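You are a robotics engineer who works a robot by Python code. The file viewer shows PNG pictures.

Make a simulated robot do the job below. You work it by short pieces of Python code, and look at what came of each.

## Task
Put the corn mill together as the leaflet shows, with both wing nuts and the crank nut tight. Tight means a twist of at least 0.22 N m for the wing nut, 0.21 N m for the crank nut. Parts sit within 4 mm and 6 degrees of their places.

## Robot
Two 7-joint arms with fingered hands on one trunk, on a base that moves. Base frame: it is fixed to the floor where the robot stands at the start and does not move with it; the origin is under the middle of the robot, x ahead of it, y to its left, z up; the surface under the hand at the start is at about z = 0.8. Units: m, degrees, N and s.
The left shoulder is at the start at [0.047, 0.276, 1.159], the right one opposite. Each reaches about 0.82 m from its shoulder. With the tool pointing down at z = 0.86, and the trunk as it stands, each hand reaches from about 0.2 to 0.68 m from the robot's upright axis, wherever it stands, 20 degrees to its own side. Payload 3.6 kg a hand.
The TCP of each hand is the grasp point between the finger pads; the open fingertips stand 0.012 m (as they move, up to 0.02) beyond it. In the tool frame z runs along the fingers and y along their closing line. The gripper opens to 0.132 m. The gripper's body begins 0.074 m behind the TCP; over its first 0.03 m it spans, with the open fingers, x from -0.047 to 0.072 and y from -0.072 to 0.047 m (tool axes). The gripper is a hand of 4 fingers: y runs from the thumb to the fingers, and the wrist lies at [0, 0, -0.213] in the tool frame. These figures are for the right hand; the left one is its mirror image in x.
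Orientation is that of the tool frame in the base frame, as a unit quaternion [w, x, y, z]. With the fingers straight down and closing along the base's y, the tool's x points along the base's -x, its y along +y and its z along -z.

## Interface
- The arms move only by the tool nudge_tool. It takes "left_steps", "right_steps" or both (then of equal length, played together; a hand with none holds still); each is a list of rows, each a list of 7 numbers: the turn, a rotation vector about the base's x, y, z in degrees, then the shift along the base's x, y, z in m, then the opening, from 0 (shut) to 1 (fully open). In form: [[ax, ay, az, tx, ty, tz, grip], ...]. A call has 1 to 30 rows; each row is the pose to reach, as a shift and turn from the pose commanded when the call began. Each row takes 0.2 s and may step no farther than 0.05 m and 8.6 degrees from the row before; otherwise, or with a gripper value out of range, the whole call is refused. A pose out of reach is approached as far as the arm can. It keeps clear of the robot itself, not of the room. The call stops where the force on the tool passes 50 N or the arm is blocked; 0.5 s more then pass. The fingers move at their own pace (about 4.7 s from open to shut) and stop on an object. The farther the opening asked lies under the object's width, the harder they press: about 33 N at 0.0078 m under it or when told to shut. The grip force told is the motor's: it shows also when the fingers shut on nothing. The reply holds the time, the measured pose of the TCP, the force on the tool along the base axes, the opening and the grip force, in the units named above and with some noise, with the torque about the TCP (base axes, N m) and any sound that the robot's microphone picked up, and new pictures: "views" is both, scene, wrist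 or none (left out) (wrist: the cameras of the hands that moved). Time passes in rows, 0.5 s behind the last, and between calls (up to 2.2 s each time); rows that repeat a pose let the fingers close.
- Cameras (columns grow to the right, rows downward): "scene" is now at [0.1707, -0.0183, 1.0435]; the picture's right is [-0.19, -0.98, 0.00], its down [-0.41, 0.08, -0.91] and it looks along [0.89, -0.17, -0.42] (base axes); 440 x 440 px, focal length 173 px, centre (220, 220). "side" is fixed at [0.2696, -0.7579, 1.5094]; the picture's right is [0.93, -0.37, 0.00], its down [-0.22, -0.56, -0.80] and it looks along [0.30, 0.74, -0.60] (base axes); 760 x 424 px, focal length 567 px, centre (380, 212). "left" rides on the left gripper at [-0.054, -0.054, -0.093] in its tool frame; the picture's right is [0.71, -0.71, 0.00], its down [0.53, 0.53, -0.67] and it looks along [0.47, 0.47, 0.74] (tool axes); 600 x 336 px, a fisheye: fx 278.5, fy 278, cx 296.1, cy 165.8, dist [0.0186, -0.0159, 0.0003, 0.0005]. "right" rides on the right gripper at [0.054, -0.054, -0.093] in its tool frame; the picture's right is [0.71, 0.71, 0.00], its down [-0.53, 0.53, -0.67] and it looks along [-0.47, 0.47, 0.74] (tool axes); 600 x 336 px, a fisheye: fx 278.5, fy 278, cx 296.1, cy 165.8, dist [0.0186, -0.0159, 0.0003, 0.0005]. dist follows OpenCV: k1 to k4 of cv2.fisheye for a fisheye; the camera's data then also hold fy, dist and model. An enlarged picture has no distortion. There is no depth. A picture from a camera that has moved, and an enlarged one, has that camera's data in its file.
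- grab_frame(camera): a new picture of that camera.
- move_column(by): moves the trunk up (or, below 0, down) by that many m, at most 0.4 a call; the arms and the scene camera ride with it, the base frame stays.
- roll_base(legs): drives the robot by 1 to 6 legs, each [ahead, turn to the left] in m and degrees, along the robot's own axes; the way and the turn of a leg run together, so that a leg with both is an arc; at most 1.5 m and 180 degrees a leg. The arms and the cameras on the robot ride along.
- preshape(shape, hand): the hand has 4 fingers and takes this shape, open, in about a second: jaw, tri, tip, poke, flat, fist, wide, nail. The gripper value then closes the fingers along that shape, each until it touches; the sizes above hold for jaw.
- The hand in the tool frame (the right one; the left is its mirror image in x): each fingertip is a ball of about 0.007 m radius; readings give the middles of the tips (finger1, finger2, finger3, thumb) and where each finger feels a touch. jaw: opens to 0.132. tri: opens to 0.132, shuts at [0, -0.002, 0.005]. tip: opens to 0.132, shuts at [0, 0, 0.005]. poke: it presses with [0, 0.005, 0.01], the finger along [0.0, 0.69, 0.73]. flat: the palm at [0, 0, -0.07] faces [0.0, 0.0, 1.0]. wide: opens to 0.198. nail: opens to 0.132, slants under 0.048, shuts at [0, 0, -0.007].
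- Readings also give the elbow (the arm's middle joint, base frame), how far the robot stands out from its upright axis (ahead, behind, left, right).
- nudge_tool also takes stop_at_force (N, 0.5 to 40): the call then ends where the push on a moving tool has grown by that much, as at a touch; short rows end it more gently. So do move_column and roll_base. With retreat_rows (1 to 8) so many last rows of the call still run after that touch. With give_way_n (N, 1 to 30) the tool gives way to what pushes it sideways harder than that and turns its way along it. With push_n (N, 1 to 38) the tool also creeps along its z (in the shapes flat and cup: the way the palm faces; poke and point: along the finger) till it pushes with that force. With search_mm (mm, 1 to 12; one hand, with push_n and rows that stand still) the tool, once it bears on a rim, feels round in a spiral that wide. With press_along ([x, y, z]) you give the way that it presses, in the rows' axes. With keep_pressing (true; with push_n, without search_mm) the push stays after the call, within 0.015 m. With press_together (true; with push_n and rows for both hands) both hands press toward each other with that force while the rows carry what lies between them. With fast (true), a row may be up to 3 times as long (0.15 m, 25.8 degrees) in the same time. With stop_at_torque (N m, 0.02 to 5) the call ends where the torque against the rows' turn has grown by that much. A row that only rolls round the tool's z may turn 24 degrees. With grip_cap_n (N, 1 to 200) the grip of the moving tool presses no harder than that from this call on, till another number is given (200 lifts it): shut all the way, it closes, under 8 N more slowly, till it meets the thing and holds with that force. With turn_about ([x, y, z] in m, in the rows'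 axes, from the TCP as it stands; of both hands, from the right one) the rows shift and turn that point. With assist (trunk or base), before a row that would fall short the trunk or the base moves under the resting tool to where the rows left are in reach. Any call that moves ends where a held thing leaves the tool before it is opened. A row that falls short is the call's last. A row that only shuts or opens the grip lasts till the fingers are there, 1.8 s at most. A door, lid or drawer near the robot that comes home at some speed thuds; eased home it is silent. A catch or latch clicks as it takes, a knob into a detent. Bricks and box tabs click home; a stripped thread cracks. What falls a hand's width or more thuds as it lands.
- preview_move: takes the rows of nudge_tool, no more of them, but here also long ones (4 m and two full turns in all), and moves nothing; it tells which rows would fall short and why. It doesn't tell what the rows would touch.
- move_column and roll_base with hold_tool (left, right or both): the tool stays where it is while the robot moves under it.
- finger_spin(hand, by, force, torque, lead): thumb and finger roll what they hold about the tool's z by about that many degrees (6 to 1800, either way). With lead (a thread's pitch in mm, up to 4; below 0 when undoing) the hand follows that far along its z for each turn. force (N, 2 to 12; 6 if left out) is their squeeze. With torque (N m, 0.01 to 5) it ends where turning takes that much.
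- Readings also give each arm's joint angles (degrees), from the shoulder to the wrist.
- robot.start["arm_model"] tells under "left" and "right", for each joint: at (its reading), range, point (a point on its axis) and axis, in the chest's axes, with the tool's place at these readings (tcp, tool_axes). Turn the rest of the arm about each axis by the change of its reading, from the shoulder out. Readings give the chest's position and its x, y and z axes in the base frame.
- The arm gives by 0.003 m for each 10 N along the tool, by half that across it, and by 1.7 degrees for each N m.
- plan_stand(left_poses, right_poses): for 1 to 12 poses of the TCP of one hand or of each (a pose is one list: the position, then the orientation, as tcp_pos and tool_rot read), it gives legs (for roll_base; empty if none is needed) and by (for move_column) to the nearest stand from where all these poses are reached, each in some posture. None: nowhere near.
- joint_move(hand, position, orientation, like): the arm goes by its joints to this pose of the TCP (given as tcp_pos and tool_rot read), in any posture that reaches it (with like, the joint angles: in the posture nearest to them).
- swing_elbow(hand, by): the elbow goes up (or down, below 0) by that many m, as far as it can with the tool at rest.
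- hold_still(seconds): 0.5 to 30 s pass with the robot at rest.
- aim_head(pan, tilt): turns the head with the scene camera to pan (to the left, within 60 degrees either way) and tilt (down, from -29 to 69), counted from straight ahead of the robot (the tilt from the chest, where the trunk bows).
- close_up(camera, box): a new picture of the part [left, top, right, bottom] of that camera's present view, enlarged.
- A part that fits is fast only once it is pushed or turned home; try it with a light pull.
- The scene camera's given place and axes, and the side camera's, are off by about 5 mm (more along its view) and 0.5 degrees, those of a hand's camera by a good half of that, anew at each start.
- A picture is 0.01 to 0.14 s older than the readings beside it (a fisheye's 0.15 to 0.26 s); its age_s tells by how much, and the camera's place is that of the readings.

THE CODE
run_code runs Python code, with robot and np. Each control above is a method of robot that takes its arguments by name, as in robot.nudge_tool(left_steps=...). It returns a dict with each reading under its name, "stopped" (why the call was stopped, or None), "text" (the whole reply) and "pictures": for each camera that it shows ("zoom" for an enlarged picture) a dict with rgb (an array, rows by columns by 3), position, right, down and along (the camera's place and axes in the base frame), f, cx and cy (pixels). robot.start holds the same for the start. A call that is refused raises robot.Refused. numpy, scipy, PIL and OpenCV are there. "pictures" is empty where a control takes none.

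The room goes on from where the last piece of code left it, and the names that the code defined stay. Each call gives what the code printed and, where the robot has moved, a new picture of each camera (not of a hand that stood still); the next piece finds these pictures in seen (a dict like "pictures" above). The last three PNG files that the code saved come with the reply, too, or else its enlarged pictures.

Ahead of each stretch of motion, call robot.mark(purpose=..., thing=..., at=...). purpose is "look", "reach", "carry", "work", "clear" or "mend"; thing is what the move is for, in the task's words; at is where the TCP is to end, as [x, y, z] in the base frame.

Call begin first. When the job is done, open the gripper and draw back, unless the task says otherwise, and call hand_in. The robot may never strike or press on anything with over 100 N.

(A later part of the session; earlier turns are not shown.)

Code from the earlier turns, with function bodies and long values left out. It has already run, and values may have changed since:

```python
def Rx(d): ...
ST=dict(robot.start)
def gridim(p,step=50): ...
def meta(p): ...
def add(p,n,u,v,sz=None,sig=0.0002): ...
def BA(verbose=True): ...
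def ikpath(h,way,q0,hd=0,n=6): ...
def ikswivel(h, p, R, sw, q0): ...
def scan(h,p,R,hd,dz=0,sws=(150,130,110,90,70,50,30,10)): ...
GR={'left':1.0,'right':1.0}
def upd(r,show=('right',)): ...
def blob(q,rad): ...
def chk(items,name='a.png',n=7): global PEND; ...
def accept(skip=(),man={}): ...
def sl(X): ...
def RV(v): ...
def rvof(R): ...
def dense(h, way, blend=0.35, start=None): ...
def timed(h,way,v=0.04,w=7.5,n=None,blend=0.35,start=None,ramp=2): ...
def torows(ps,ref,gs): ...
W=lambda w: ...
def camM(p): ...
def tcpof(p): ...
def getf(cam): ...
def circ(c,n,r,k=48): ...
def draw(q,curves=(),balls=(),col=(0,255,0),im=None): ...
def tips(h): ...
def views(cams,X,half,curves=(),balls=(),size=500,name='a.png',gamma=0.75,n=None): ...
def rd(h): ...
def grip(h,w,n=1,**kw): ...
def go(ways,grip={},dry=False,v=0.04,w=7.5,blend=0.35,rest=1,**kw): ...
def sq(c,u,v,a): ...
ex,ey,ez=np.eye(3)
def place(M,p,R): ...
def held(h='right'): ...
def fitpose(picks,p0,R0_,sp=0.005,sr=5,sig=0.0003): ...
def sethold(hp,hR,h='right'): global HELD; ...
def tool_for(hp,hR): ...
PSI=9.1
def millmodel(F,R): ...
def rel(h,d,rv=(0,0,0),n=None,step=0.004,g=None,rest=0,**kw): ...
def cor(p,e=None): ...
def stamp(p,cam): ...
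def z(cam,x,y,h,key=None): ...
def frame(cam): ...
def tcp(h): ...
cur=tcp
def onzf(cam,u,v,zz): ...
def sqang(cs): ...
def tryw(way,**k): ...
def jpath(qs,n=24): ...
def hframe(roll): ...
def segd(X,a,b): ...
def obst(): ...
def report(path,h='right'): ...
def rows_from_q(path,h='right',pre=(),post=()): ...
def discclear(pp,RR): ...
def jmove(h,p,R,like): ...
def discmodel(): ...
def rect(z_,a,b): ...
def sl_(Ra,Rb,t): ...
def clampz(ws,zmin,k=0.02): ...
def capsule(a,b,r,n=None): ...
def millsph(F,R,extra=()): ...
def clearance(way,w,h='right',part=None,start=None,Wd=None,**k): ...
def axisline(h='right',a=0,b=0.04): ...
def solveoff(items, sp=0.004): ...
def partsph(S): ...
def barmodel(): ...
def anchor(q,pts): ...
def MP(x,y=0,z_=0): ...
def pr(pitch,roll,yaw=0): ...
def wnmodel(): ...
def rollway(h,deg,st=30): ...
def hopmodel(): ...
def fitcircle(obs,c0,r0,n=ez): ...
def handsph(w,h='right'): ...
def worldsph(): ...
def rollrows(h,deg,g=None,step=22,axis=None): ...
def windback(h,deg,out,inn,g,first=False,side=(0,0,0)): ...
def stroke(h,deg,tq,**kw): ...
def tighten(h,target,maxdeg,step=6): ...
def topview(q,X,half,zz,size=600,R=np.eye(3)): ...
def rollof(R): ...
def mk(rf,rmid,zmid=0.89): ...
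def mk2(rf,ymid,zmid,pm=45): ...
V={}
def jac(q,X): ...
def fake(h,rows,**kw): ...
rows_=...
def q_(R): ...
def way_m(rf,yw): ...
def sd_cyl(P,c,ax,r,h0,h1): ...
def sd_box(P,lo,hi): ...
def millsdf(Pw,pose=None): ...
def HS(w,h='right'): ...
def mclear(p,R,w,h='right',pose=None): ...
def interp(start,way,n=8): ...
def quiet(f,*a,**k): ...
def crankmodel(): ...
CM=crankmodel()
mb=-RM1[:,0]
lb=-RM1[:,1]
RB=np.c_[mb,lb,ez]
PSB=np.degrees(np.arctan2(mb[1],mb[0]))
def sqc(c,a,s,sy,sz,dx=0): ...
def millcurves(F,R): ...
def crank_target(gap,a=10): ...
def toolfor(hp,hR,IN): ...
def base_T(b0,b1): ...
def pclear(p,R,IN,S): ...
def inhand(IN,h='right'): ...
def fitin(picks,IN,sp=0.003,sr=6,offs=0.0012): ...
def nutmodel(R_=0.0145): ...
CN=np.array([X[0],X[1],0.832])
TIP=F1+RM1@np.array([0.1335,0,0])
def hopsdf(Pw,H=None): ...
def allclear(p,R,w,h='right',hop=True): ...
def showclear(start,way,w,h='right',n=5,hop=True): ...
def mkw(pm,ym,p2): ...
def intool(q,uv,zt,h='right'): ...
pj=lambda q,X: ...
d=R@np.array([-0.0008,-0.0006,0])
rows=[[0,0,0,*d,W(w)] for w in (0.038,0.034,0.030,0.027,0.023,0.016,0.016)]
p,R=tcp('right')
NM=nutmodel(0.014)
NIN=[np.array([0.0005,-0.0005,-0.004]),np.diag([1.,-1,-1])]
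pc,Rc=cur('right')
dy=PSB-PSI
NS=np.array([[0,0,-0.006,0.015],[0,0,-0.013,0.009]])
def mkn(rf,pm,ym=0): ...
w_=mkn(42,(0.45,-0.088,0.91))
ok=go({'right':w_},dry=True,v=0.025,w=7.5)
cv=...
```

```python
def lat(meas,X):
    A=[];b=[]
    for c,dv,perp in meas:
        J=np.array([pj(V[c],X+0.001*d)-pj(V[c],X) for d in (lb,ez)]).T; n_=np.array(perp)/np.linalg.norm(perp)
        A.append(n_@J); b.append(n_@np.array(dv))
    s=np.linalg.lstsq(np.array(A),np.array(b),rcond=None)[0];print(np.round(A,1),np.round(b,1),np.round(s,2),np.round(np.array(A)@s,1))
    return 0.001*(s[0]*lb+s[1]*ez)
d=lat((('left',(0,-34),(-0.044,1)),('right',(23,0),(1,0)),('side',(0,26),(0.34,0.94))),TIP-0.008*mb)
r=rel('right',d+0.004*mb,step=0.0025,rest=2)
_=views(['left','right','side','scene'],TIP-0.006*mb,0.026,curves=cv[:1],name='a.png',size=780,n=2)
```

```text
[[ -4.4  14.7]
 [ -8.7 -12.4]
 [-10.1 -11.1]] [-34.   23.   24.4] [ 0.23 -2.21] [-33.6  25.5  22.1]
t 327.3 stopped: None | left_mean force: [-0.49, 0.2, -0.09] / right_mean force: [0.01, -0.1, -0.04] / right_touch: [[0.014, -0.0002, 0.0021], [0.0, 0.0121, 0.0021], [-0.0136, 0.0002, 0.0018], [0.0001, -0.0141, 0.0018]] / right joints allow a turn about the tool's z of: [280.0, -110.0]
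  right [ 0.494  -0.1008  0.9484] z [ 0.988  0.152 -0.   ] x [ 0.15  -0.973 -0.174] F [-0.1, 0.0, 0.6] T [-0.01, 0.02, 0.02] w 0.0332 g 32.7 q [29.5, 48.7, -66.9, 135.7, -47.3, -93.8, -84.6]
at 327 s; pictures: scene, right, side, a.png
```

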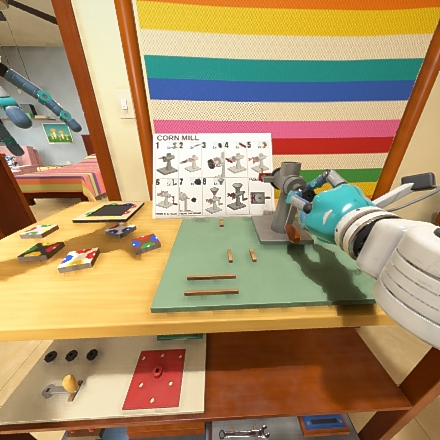

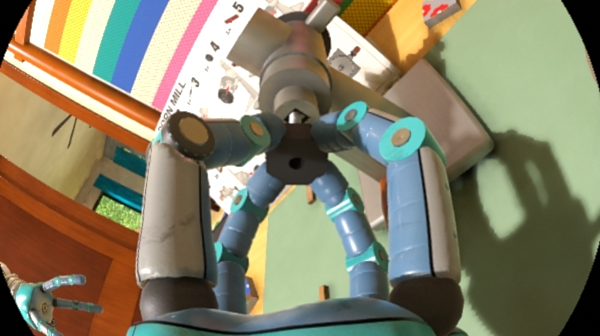

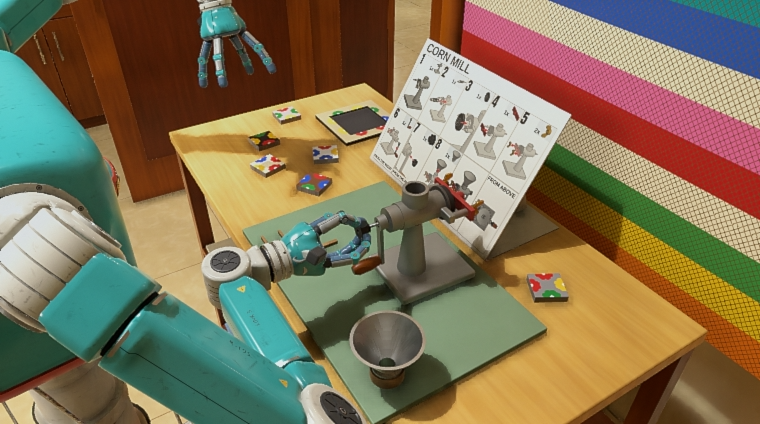

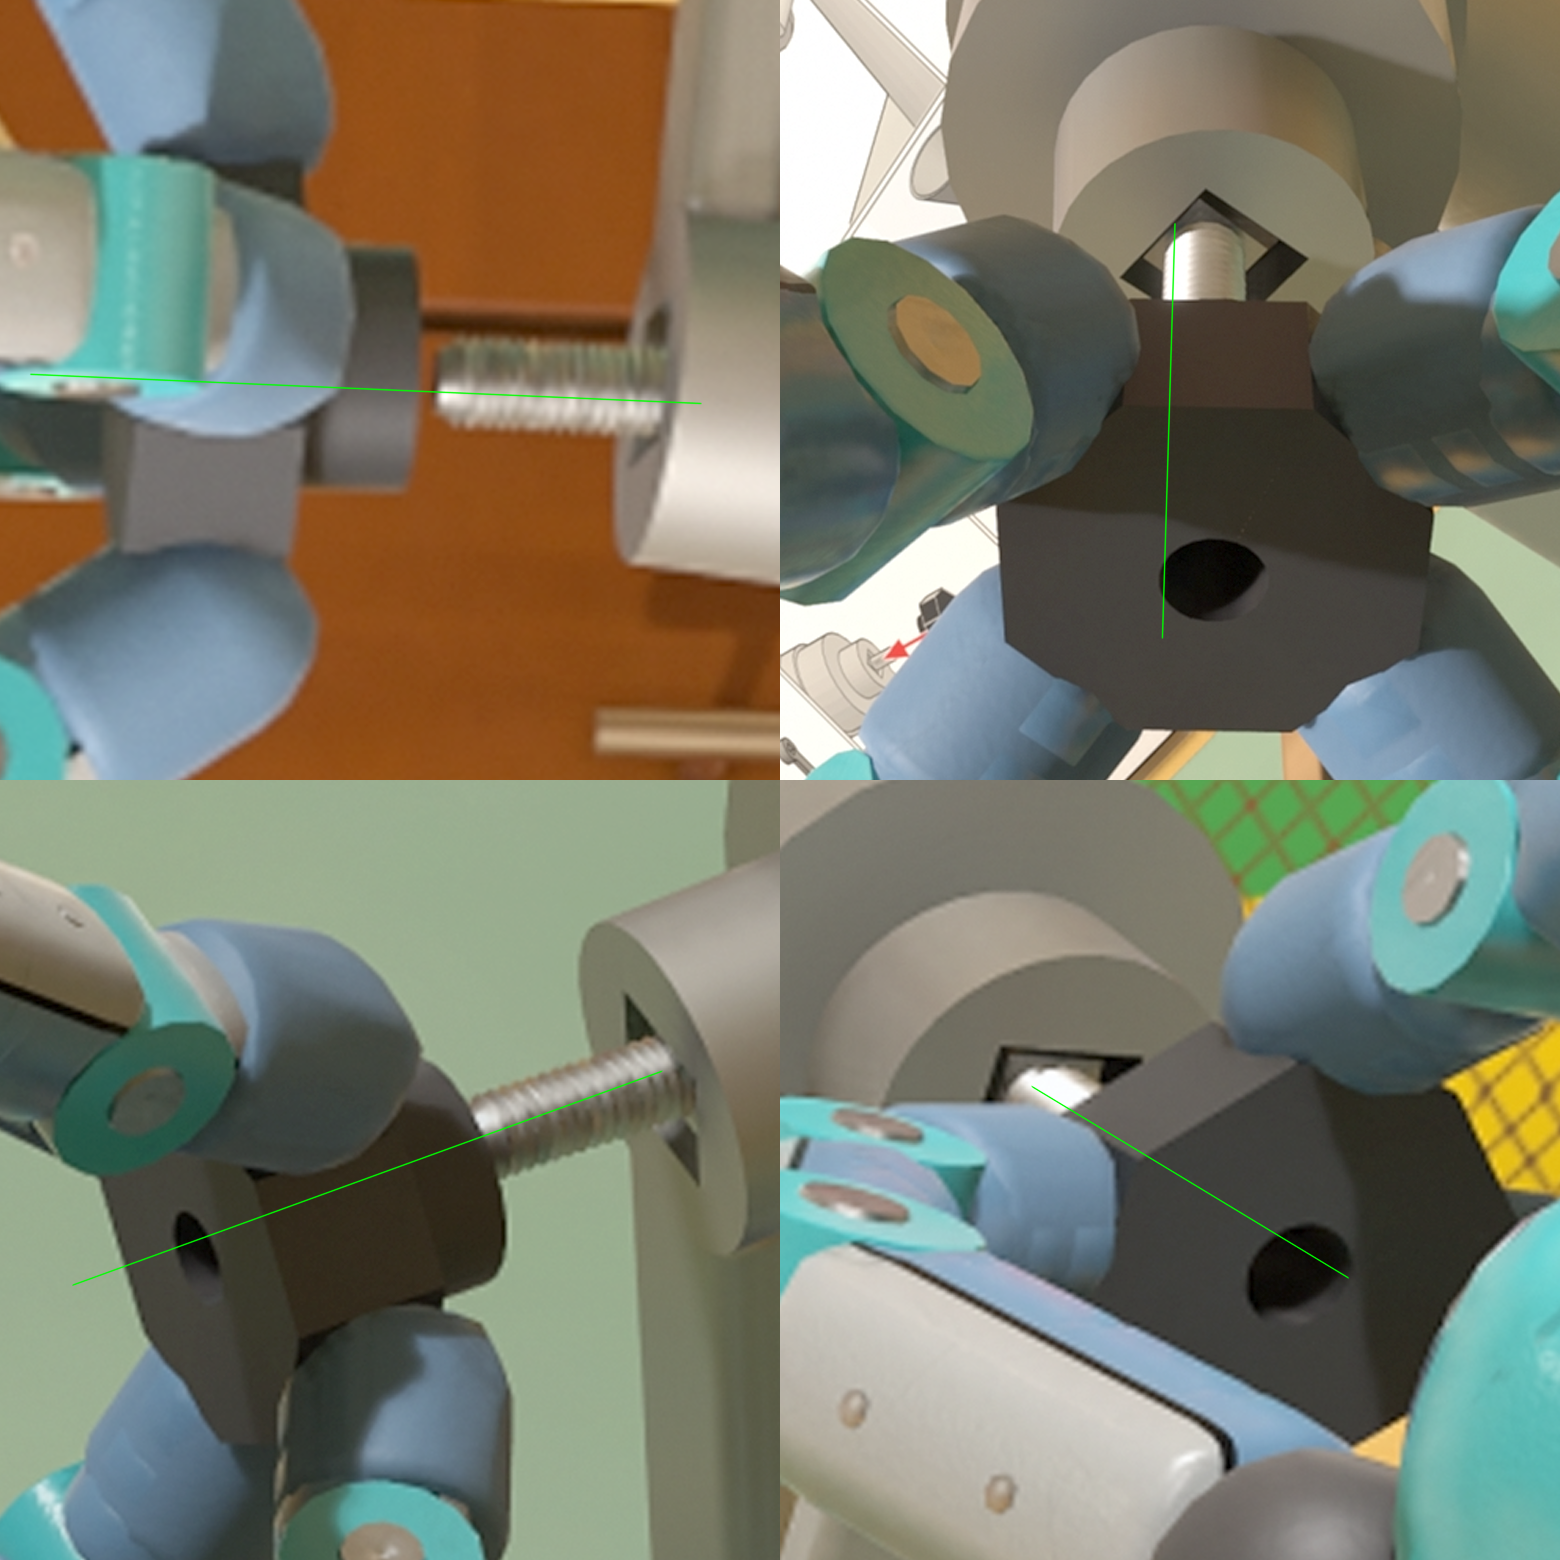

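```python
d=lat((('left',(0,8.5),(-0.044,1)),('right',(-17,0),(1,0)),('side',(0,-11),(0.34,0.94))),TIP-0.008*mb)
robot.mark(purpose='work',thing='crank nut',at=(TIP+0.001*mb).tolist())
pa_,_R=tcp('right');g=GR['right']
r=rows_('right',[[0,0,0,*d,g] for i in range(16)],push_n=3,press_along=mb.tolist())
print(np.round(RB.T@(tcp('right')[0]-pa_),4))
_=views(['left','right','side'],TIP+0.003*mb,0.026,name='a.png',size=600)
```

```text
[[ -4.4  14.7]
 [ -8.5 -12.6]
 [-10.1 -11.1]] [  8.5 -17.  -10.3] [0.49 0.76] [  9.1 -13.7 -13.4]
t 330.7 stopped: None | left_mean force: [-0.25, 0.07, -0.04] / right_mean force: [-0.27, -0.07, -0.17] / right_touch: [[0.0134, 0.0001, 0.0019], [0.0002, 0.0121, 0.0017], [-0.0127, 0.0009, 0.0026], [0.0003, -0.0134, 0.0024]] / right joints allow a turn about the tool's z of: [270.0, -120.0]
  right [ 0.507  -0.0987  0.9505] z [0.989 0.149 0.   ] x [ 0.146 -0.974 -0.176] F [-2.2, -1.2, -0.9] T [0.01, -0.05, -0.06] w 0.0332 g 32.5 q [30.6, 48.9, -65.6, 133.8, -45.4, -92.2, -83.8]
  tips [[0.0159, -0.0002, 0.0018], [-0.0002, 0.0152, 0.002], [-0.0155, 0.0003, 0.0019], [-0.0005, -0.0185, 0.0024]]
[0.0131 0.0002 0.0021]
at 331 s; pictures: scene, right, side, a.png
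```

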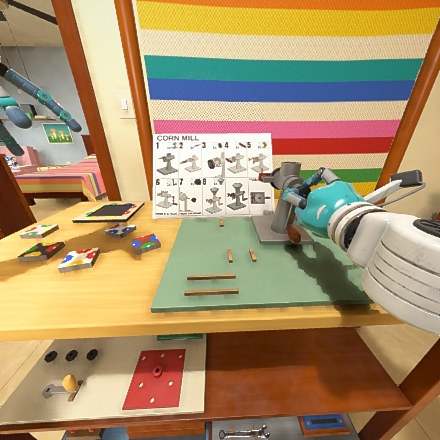

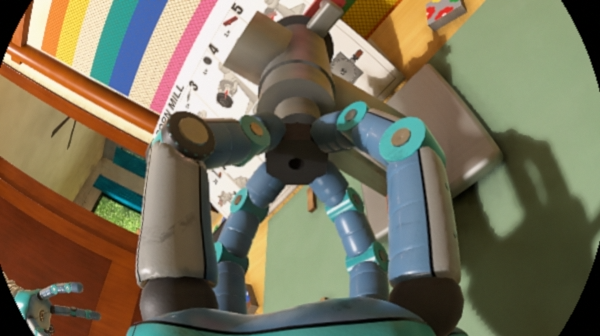

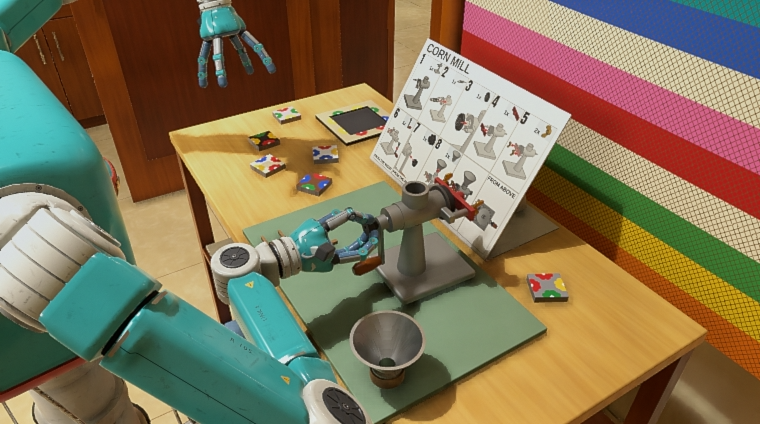

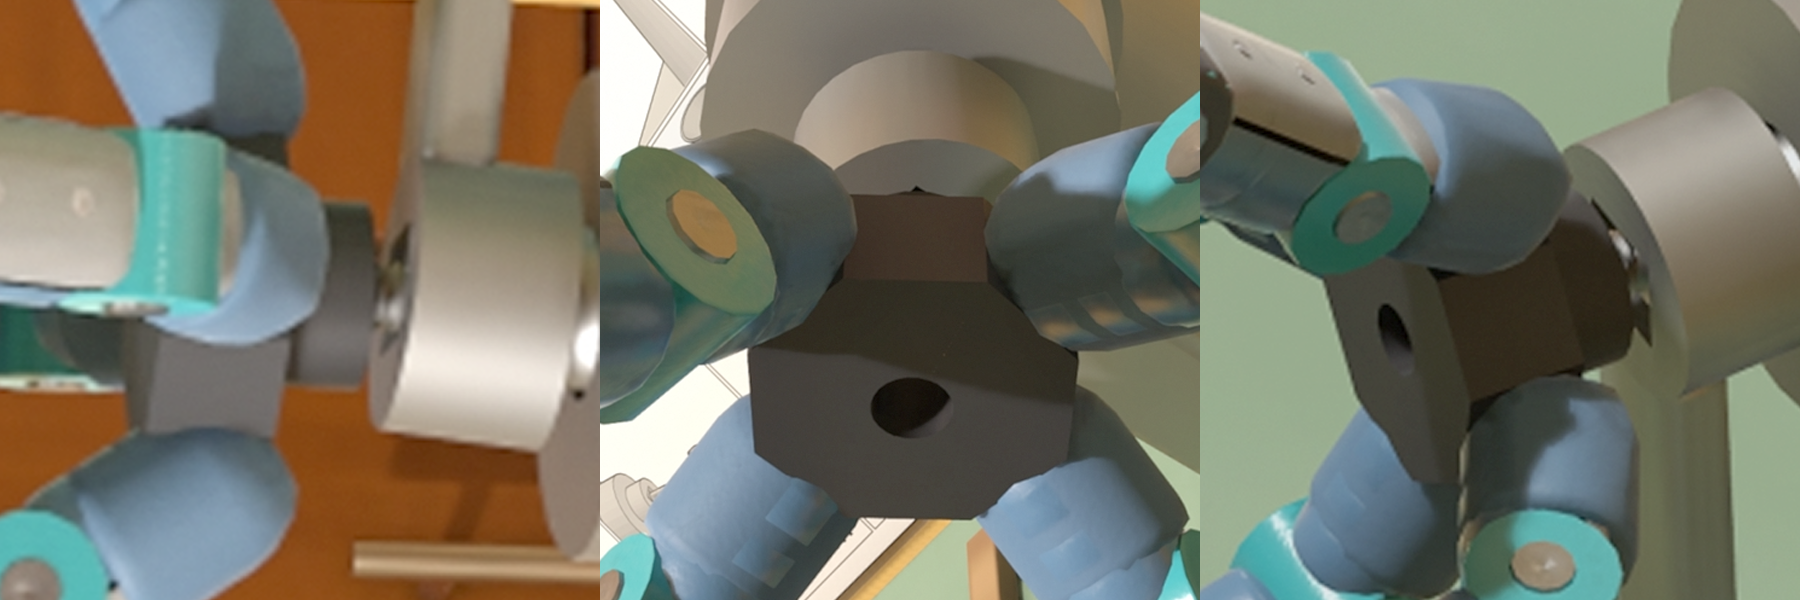

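```python
p,R=tcp('right');ecc=R@np.r_[NIN[0][:2],0]
r=rows_('right',rollrows('right',110,step=16),push_n=2.5,stop_at_torque=0.15,turn_about=ecc.tolist())
print(rollof(tcp('right')[1]),ST['right_elbow'])
def crank_at(a):
    y=RB@Rx(a)@ez; z_=-mb; return TIP+0.015*mb,np.c_[np.cross(y,z_),y,z_]
cvs=[c for a in (0,30,60,90) for c in place(CM[3:],*crank_at(a))]
_=views(['left','scene'],TIP+0.01*mb-0.03*ez+0.03*lb,0.09,curves=cvs,name='a.png',size=800)
```

```text
t 332.7 stopped: None | right_touch: [[0.0129, -0.0005, 0.0015], [0.0011, 0.0119, 0.002], [-0.0129, -0.0005, 0.0019], [0.0003, -0.0134, 0.0019]] / right joints allow a turn about the tool's z of: [150.0, -230.0]
  right [ 0.5072 -0.0975  0.9513] z [ 0.989  0.146 -0.003] x [-0.076  0.498 -0.864] F [-1.4, 2.2, 1.1] T [-0.05, 0.02, -0.06] w 0.0332 g 33.0 q [7.8, 31.2, -40.2, 133.1, -50.9, -70.0, 5.4]
  tips [[0.0159, -0.0002, 0.0018], [-0.0002, 0.0152, 0.002], [-0.0155, 0.0003, 0.0019], [-0.0005, -0.0172, 0.0017]]
151.9804191667868 [0.2211, -0.392, 0.8648]
at 333 s; pictures: scene, right, side, a.png
```

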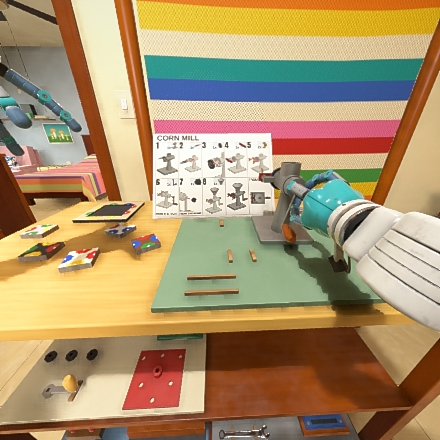

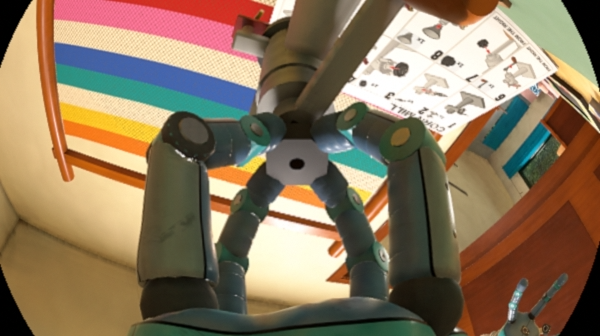

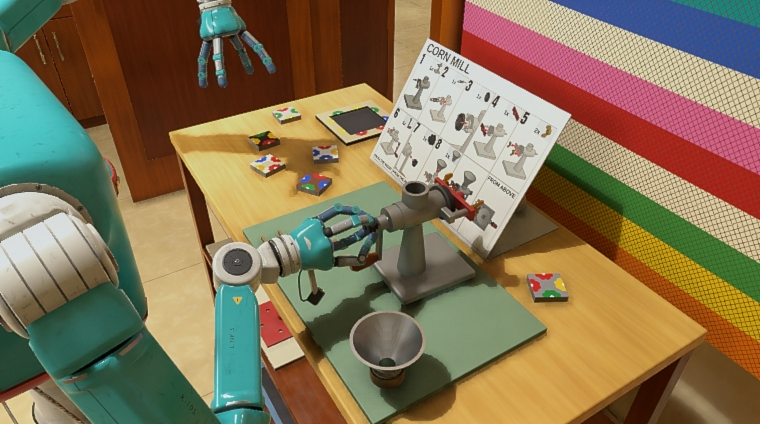

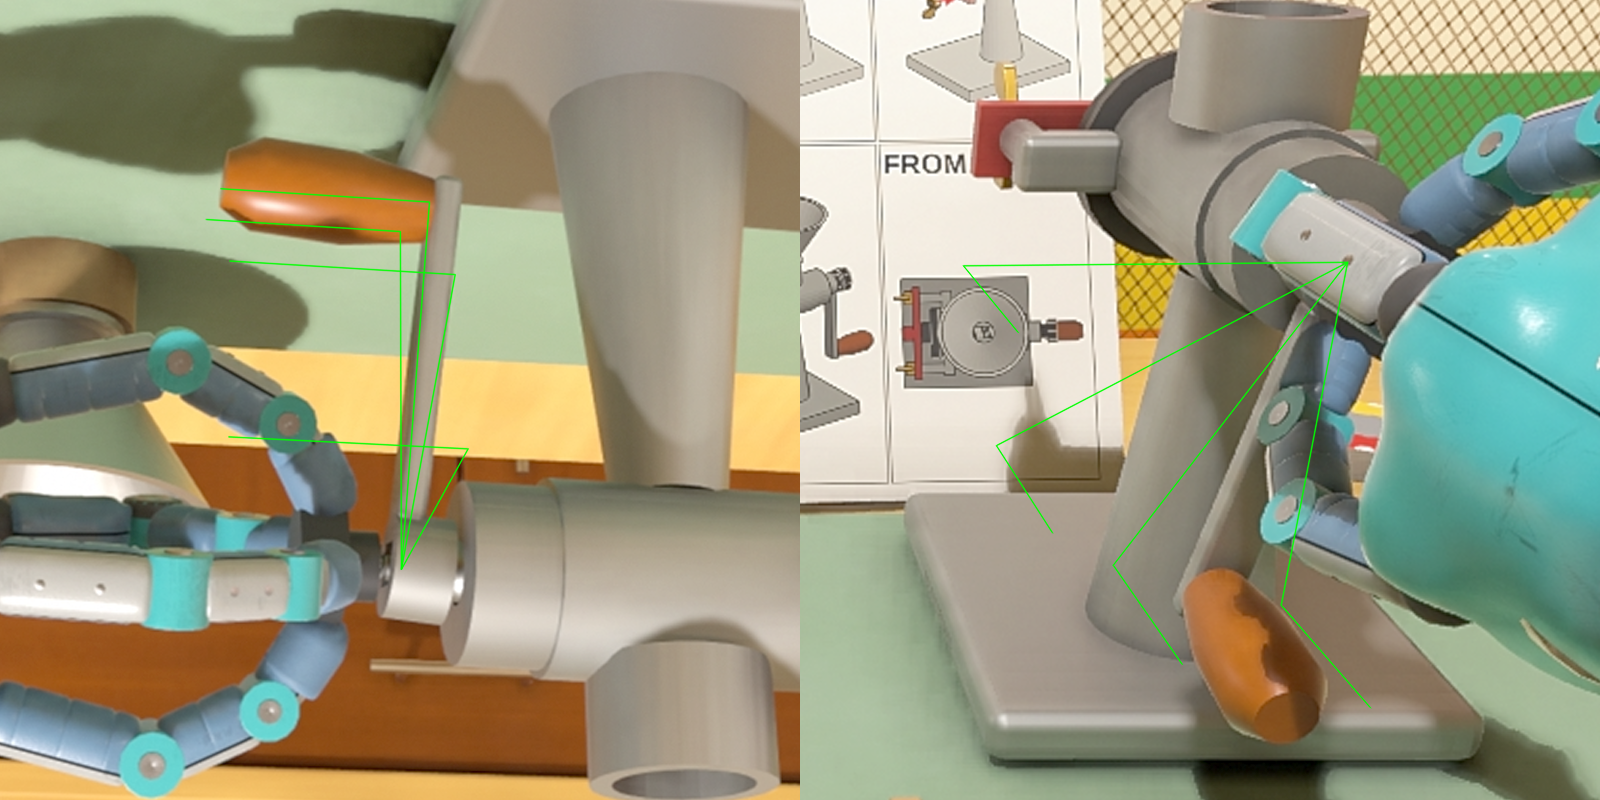

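```python
_=views(['left'],TIP+0.01*mb,0.02,name='b.png',size=600);im1=V['left']['rgb']
p,R=tcp('right');ecc=R@np.r_[NIN[0][:2],0]
for deg in (205,198,190,180):
    if robot.preview_move(right_steps=rollrows('right',deg+3))['text'].startswith('every'):break
print(deg)
r=rows_('right',rollrows('right',deg,step=18),push_n=2.5,stop_at_torque=0.15,turn_about=ecc.tolist())
print(rollof(tcp('right')[1]),ST['right_elbow'])
_=views(['left','scene'],TIP+0.01*mb-0.03*ez+0.03*lb,0.09,curves=cvs,name='a.png',size=800)
_=views(['left'],TIP+0.01*mb,0.02,name='b.png',size=600)
from PIL import Image
Image.fromarray(np.hstack([im1,V['left']['rgb']]).astype(np.uint8)).save('b.png')
```

```text
205
t 335.9 stopped: stopped in row 12 (right hand): the arm was blocked (arm near the robot's body); the commanded pose is now the measured one | right_touch: [[0.0132, 0.0, 0.0017], [0.0009, 0.012, 0.0022], [-0.0126, 0.0002, 0.0022], [0.0006, -0.0146, 0.0019]] / right hand out of reach, approached as far as the arm can: row 12 (row 12: the arm would meet the robot's body; short by 0.0 m and 10.0 degrees) / right joints allow a turn about the tool's z of: [0.0, -360.0] / stops so far: 1 / stopped in row 12 (right hand): the arm was blocked (arm near the robot's body); the commanded pose is now the measured one
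  right [ 0.5085 -0.0996  0.95  ] z [ 0.99   0.139 -0.   ] x [ 0.052 -0.367  0.929] F [-2.2, 3.0, 1.7] T [0.02, 0.01, -0.01] w 0.0332 g 33.2 q [-12.6, -10.3, -15.7, 131.6, -39.0, -31.9, 132.6]
  tips [[0.0159, -0.0002, 0.0018], [0.0002, 0.0155, 0.0016], [-0.0155, 0.0003, 0.0019], [-0.0004, -0.018, 0.0019]]
-36.47406736770503 [0.0547, -0.2313, 0.8349]
at 336 s; pictures: scene, right, side, a.png, b.png
```

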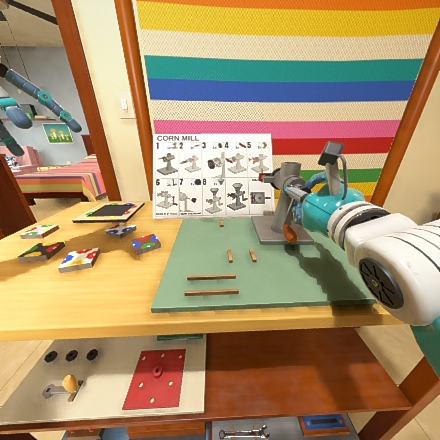

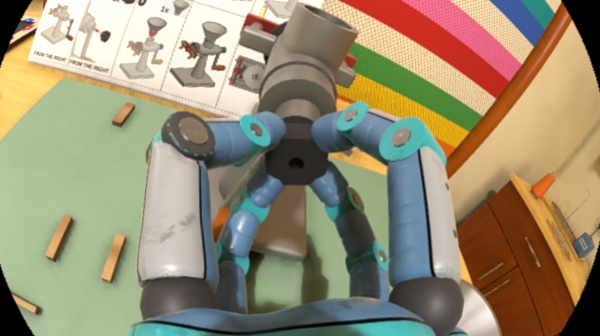

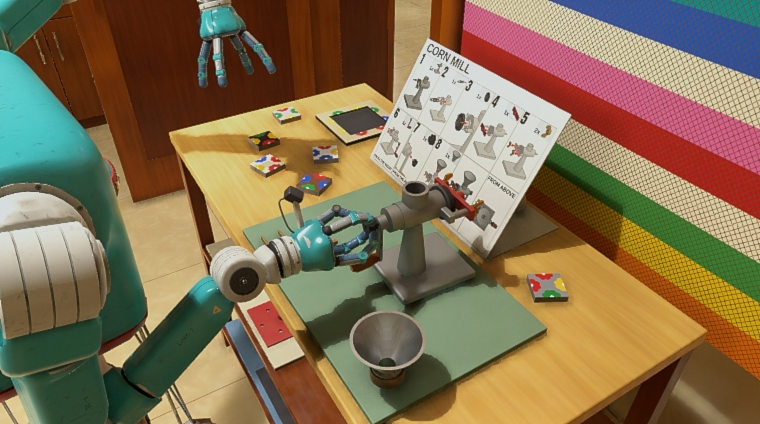

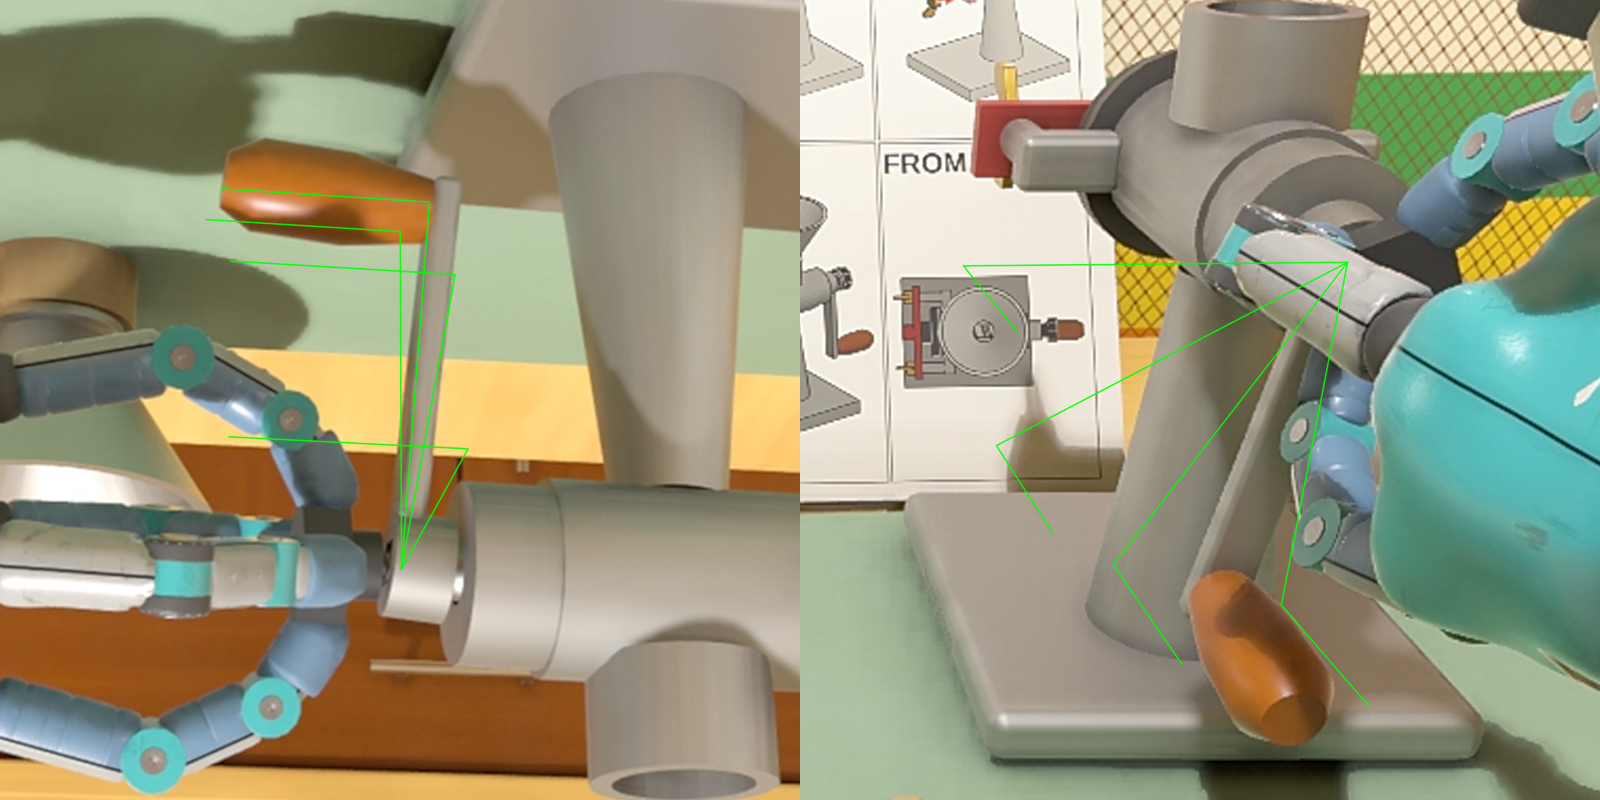

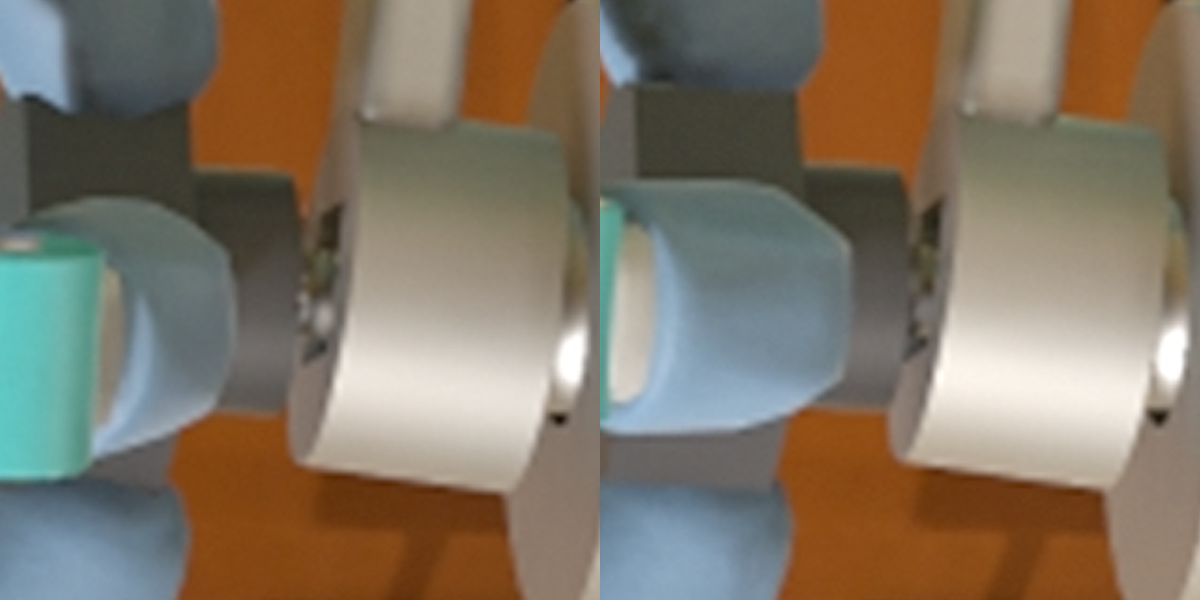

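```python
TOTN=270
r=grip('right',0.041,1)
p,R=tcp('right')
_=views(['right','scene'],TIP+0.0*mb,0.035,curves=place(NM,*inhand(NIN))[:3:2],name='a.png',size=700,gamma=0.55)
_=views(['left','scene'],TIP+0.01*mb-0.03*ez+0.03*lb,0.09,curves=cvs,name='b.png',size=600)
for deg in (-371,-360,-326):print(deg,robot.preview_move(right_steps=rollrows('right',deg))['text'][:150].split('\n')[0])
```

```text
t 337.0 stopped: None | left_mean force: [-0.01, -0.1, 0.0] / right_mean force: [-1.37, 0.46, 0.85] / right joints allow a turn about the tool's z of: [0.0, -360.0] / stops so far: 1
  right [ 0.5099 -0.0987  0.951 ] z [ 0.99   0.139 -0.002] x [ 0.053 -0.364  0.93 ] F [-0.2, 0.4, 0.0] T [0.02, -0.02, 0.0] w 0.0374 g 0.0 q [-12.6, -10.3, -15.7, 131.5, -39.1, -32.0, 132.5]
  tips [[0.0199, 0.0001, 0.002], [-0.0006, 0.0179, 0.0017], [-0.0187, 0.0001, 0.0022], [0.0001, -0.0203, 0.0029]]
-371 every row is in reach
-360 every row is in reach
-326 every row is in reach
at 337 s; pictures: scene, right, side, a.png, b.png
```

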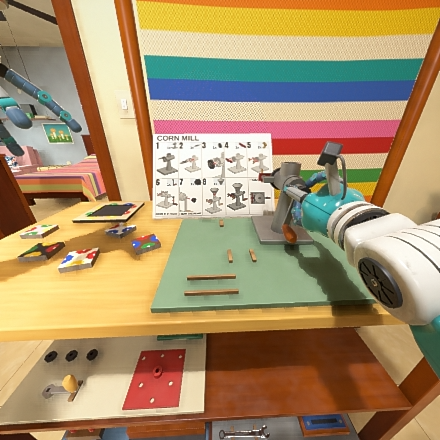

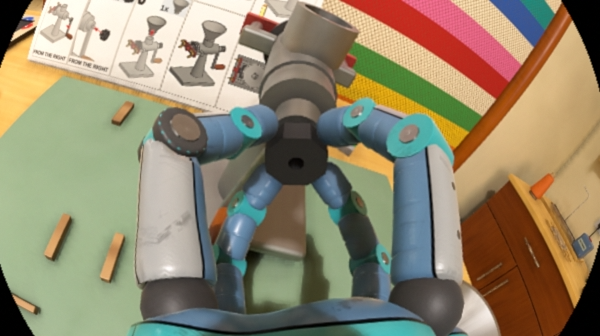

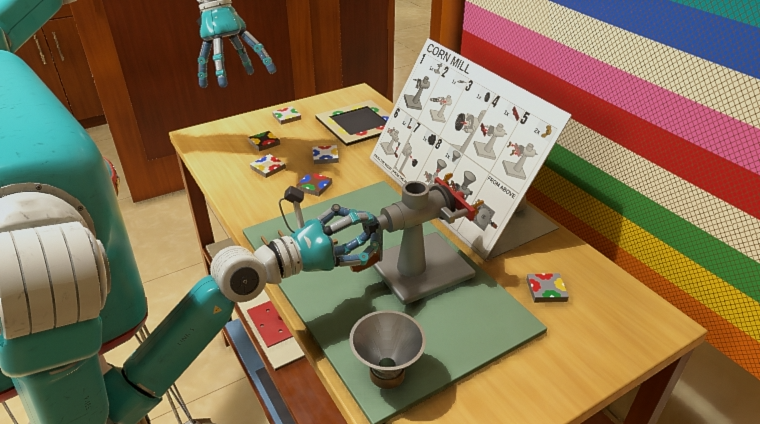

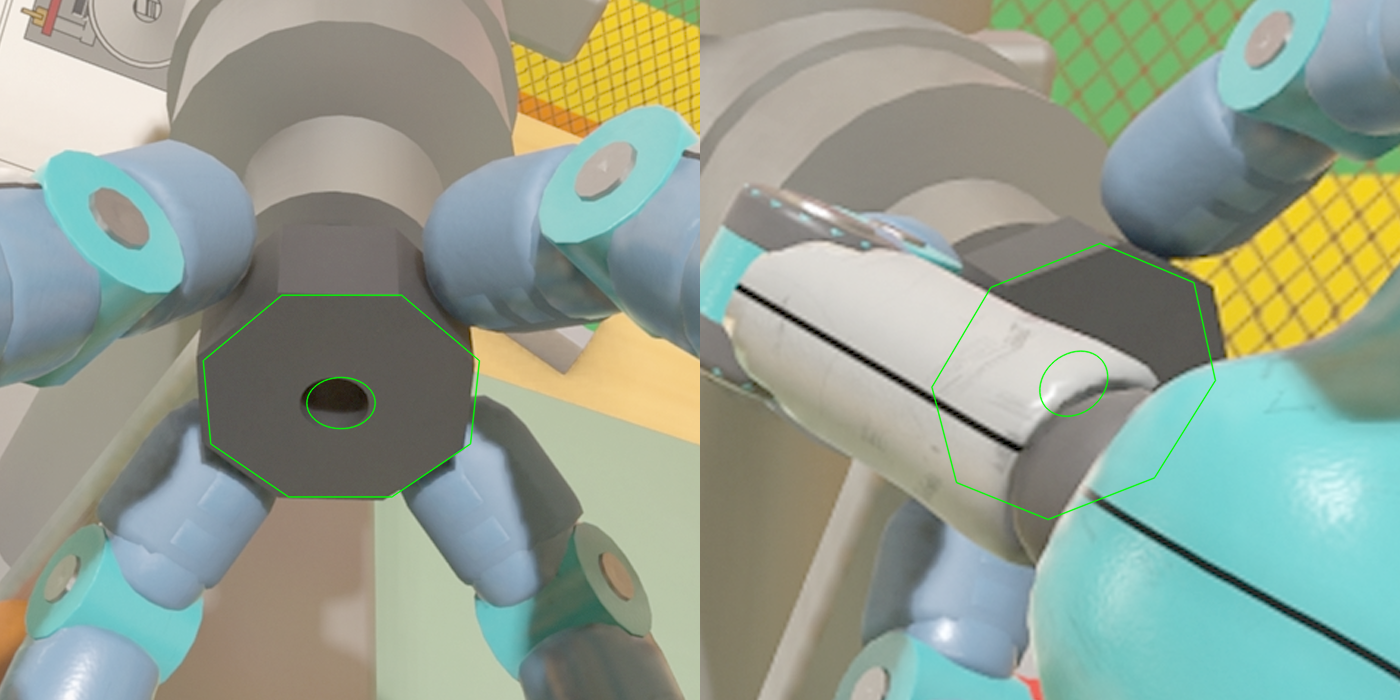

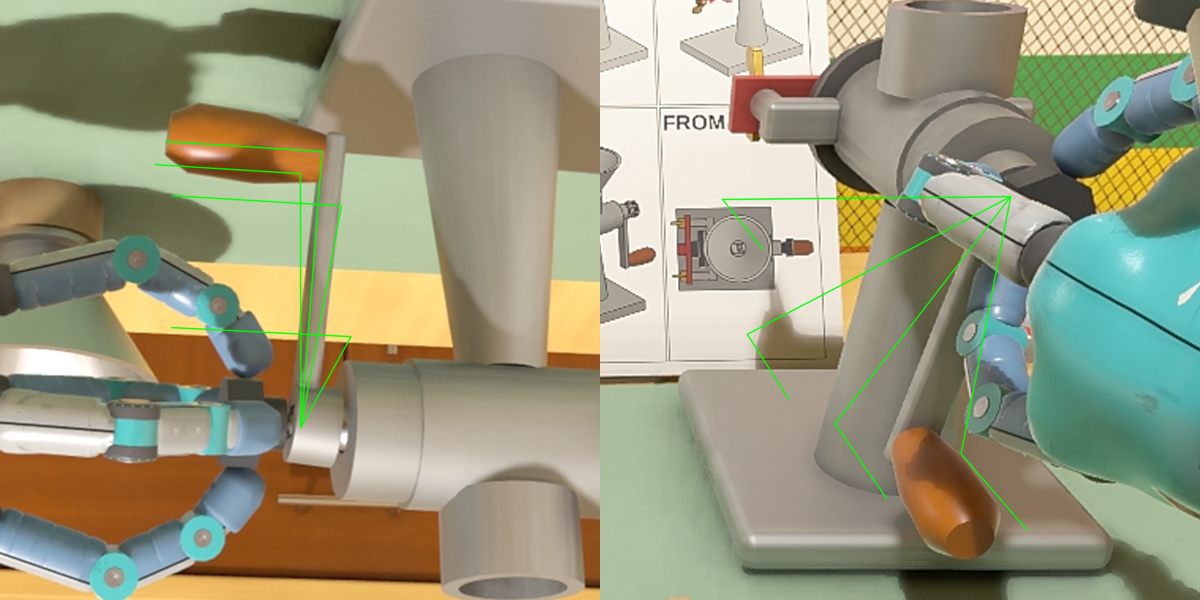

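```python
def nback(deg,side=np.zeros(3),w=0.043,pre=1):
    rr=np.array(rollrows('right',deg,g=W(w)));rr[:,6]=W(w)
    rows=[[0,0,0,*side,W(w)]]*pre+[[*a[:3],*side,W(w)] for a in rr]
    return rows_('right',rows)
r=nback(-360,side=0.0003*lb-0.0003*mb)
print(rollof(tcp('right')[1]),ST['right_elbow'])
_=views(['right','left','scene'],TIP+0.0*mb,0.035,curves=place(NM,*inhand(NIN))[:3:2],name='a.png',size=600,gamma=0.55)
_=views(['left','scene'],TIP+0.01*mb-0.03*ez+0.03*lb,0.09,curves=cvs,name='b.png',size=600)
```

```text
t 341.7 stopped: None | right joints allow a turn about the tool's z of: [360.0, -40.0] / stops so far: 1
  right [ 0.5089 -0.1     0.948 ] z [ 0.99   0.142 -0.005] x [ 0.057 -0.365  0.929] F [0.8, 0.5, 0.6] T [-0.02, 0.05, 0.04] w 0.0432 g 0.2 q [49.4, 53.3, -85.9, 134.1, -38.1, -104.7, -148.4]
  tips [[0.0283, -0.0008, 0.0059], [-0.0008, 0.028, 0.0042], [-0.0281, -0.0002, 0.0055], [-0.0002, -0.0279, 0.0052]]
-36.5967439452613 [0.3878, -0.4001, 1.0191]
at 342 s; pictures: scene, right, side, a.png, b.png
```

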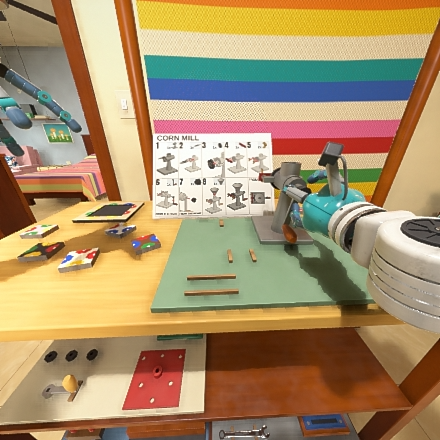

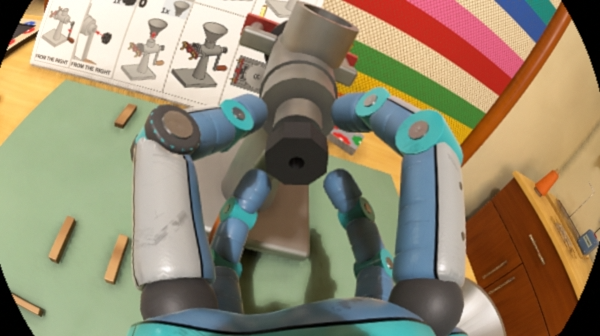

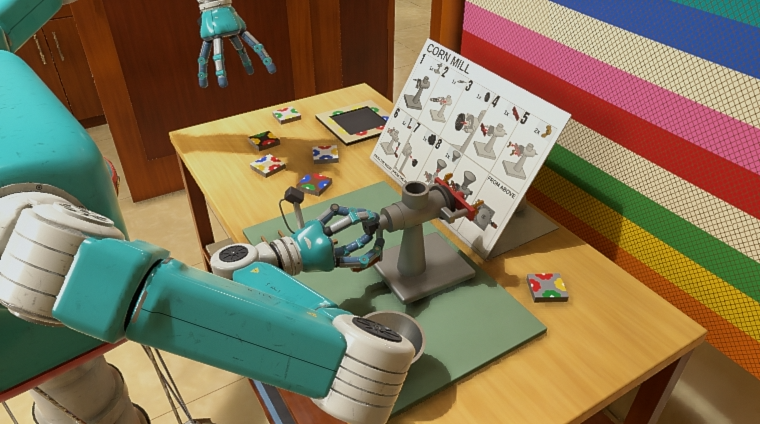

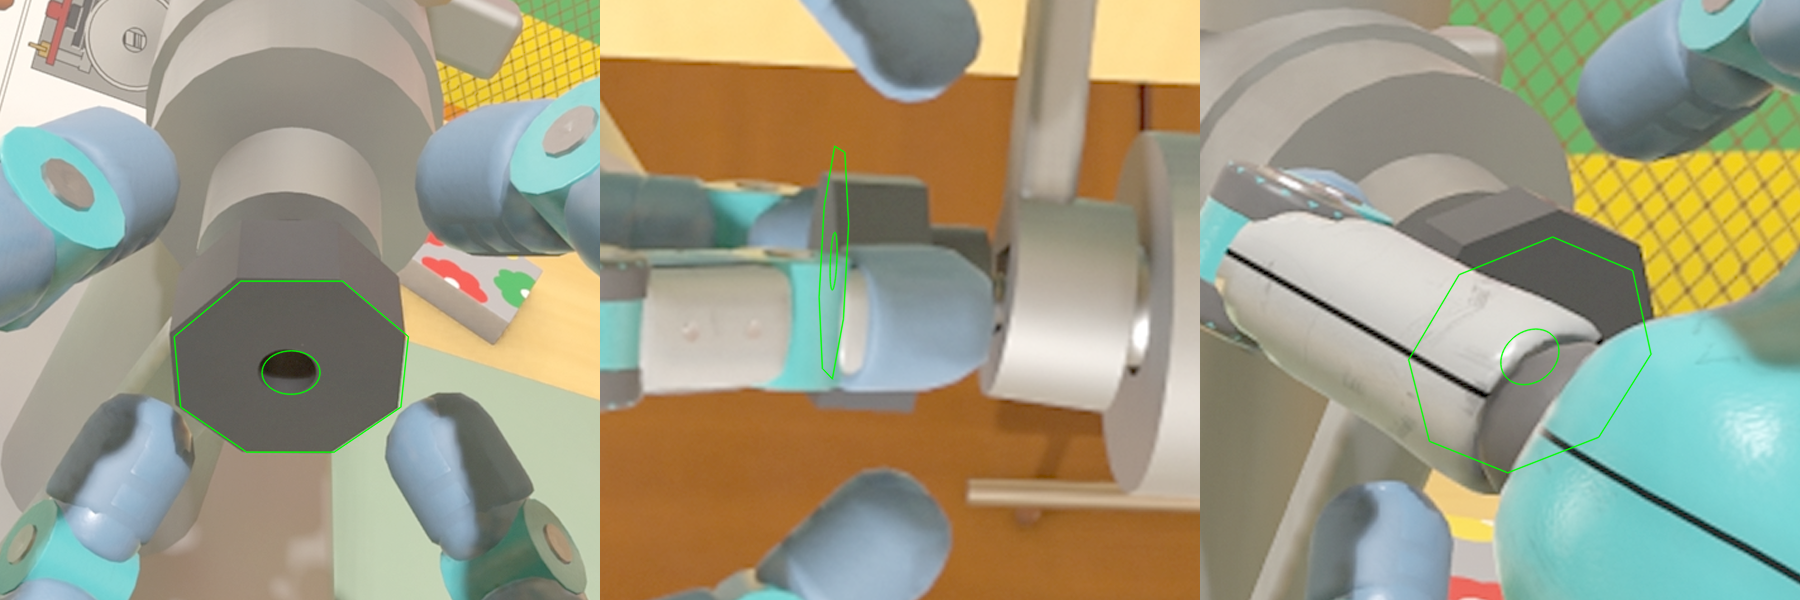

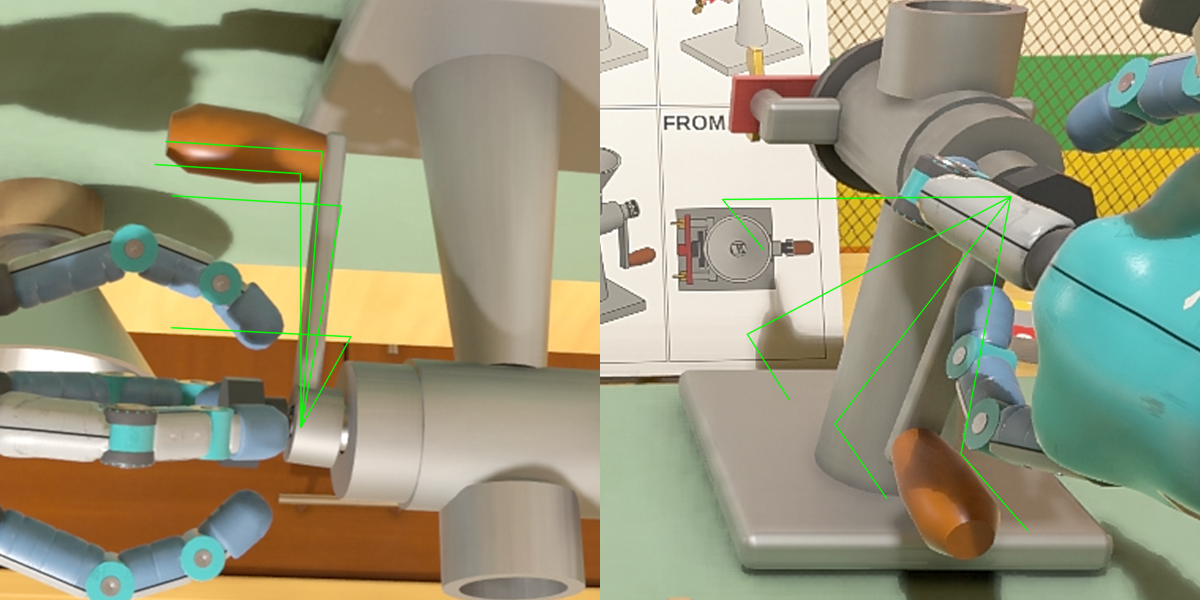

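```python
def nstroke(deg,tq=0.15,step=20):
    p,R=tcp('right');ecc=R@np.r_[NIN[0][:2],0]
    return rows_('right',rollrows('right',deg,step=step),push_n=1.5,stop_at_torque=tq,turn_about=ecc.tolist())
r=grip('right',0.017,1)
r=nstroke(345);TOTN+=345
print(rollof(tcp('right')[1]),ST['right_elbow'],TOTN)
_=views(['left','scene'],TIP+0.01*mb-0.03*ez+0.03*lb,0.09,curves=cvs,name='a.png',size=700)
_=views(['left','side'],TIP+0.01*mb,0.02,name='b.png',size=600)
```

```text
t 342.8 stopped: None | left_mean force: [-0.07, -0.08, 0.29] / right_mean force: [1.06, 1.13, 0.5] / right_touch: [[0.0142, 0.0003, 0.004], [0.0003, 0.0111, 0.0026], [-0.0115, -0.0003, 0.0035], [-0.0006, -0.0145, 0.0042]] / right joints allow a turn about the tool's z of: [360.0, -40.0] / stops so far: 1
  right [ 0.51   -0.0988  0.9502] z [ 0.99   0.143 -0.004] x [ 0.057 -0.37   0.927] F [2.7, 2.7, 1.3] T [0.04, -0.03, -0.02] w 0.0259 g 33.4 q [49.4, 53.3, -85.7, 134.0, -38.1, -104.5, -148.2]
  tips [[0.0175, -0.0005, 0.0043], [-0.0003, 0.0149, 0.0026], [-0.0167, -0.001, 0.0033], [-0.0001, -0.0175, 0.004]]
t 347.4 stopped: None | right_touch: [[0.0135, 0.0001, 0.0027], [-0.0003, 0.0113, 0.0034], [-0.0118, 0.0001, 0.0027], [-0.0007, -0.0146, 0.0034]] / right joints allow a turn about the tool's z of: [0.0, -360.0] / stops so far: 1
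  right [ 0.5126 -0.0995  0.9501] z [ 0.99   0.138 -0.002] x [ 0.018 -0.12   0.993] F [-2.9, 1.0, 2.1] T [-0.02, -0.02, -0.04] w 0.0277 g 33.3 q [-11.8, -10.2, -15.0, 131.0, -38.5, -32.2, 117.6]
  tips [[0.0168, -0.0001, 0.0036], [-0.0003, 0.0149, 0.0026], [-0.0167, -0.001, 0.0033], [0.0, -0.0178, 0.0028]]
-51.284124073931984 [0.0594, -0.229, 0.835] 615
at 347 s; pictures: scene, right, side, a.png, b.png
```

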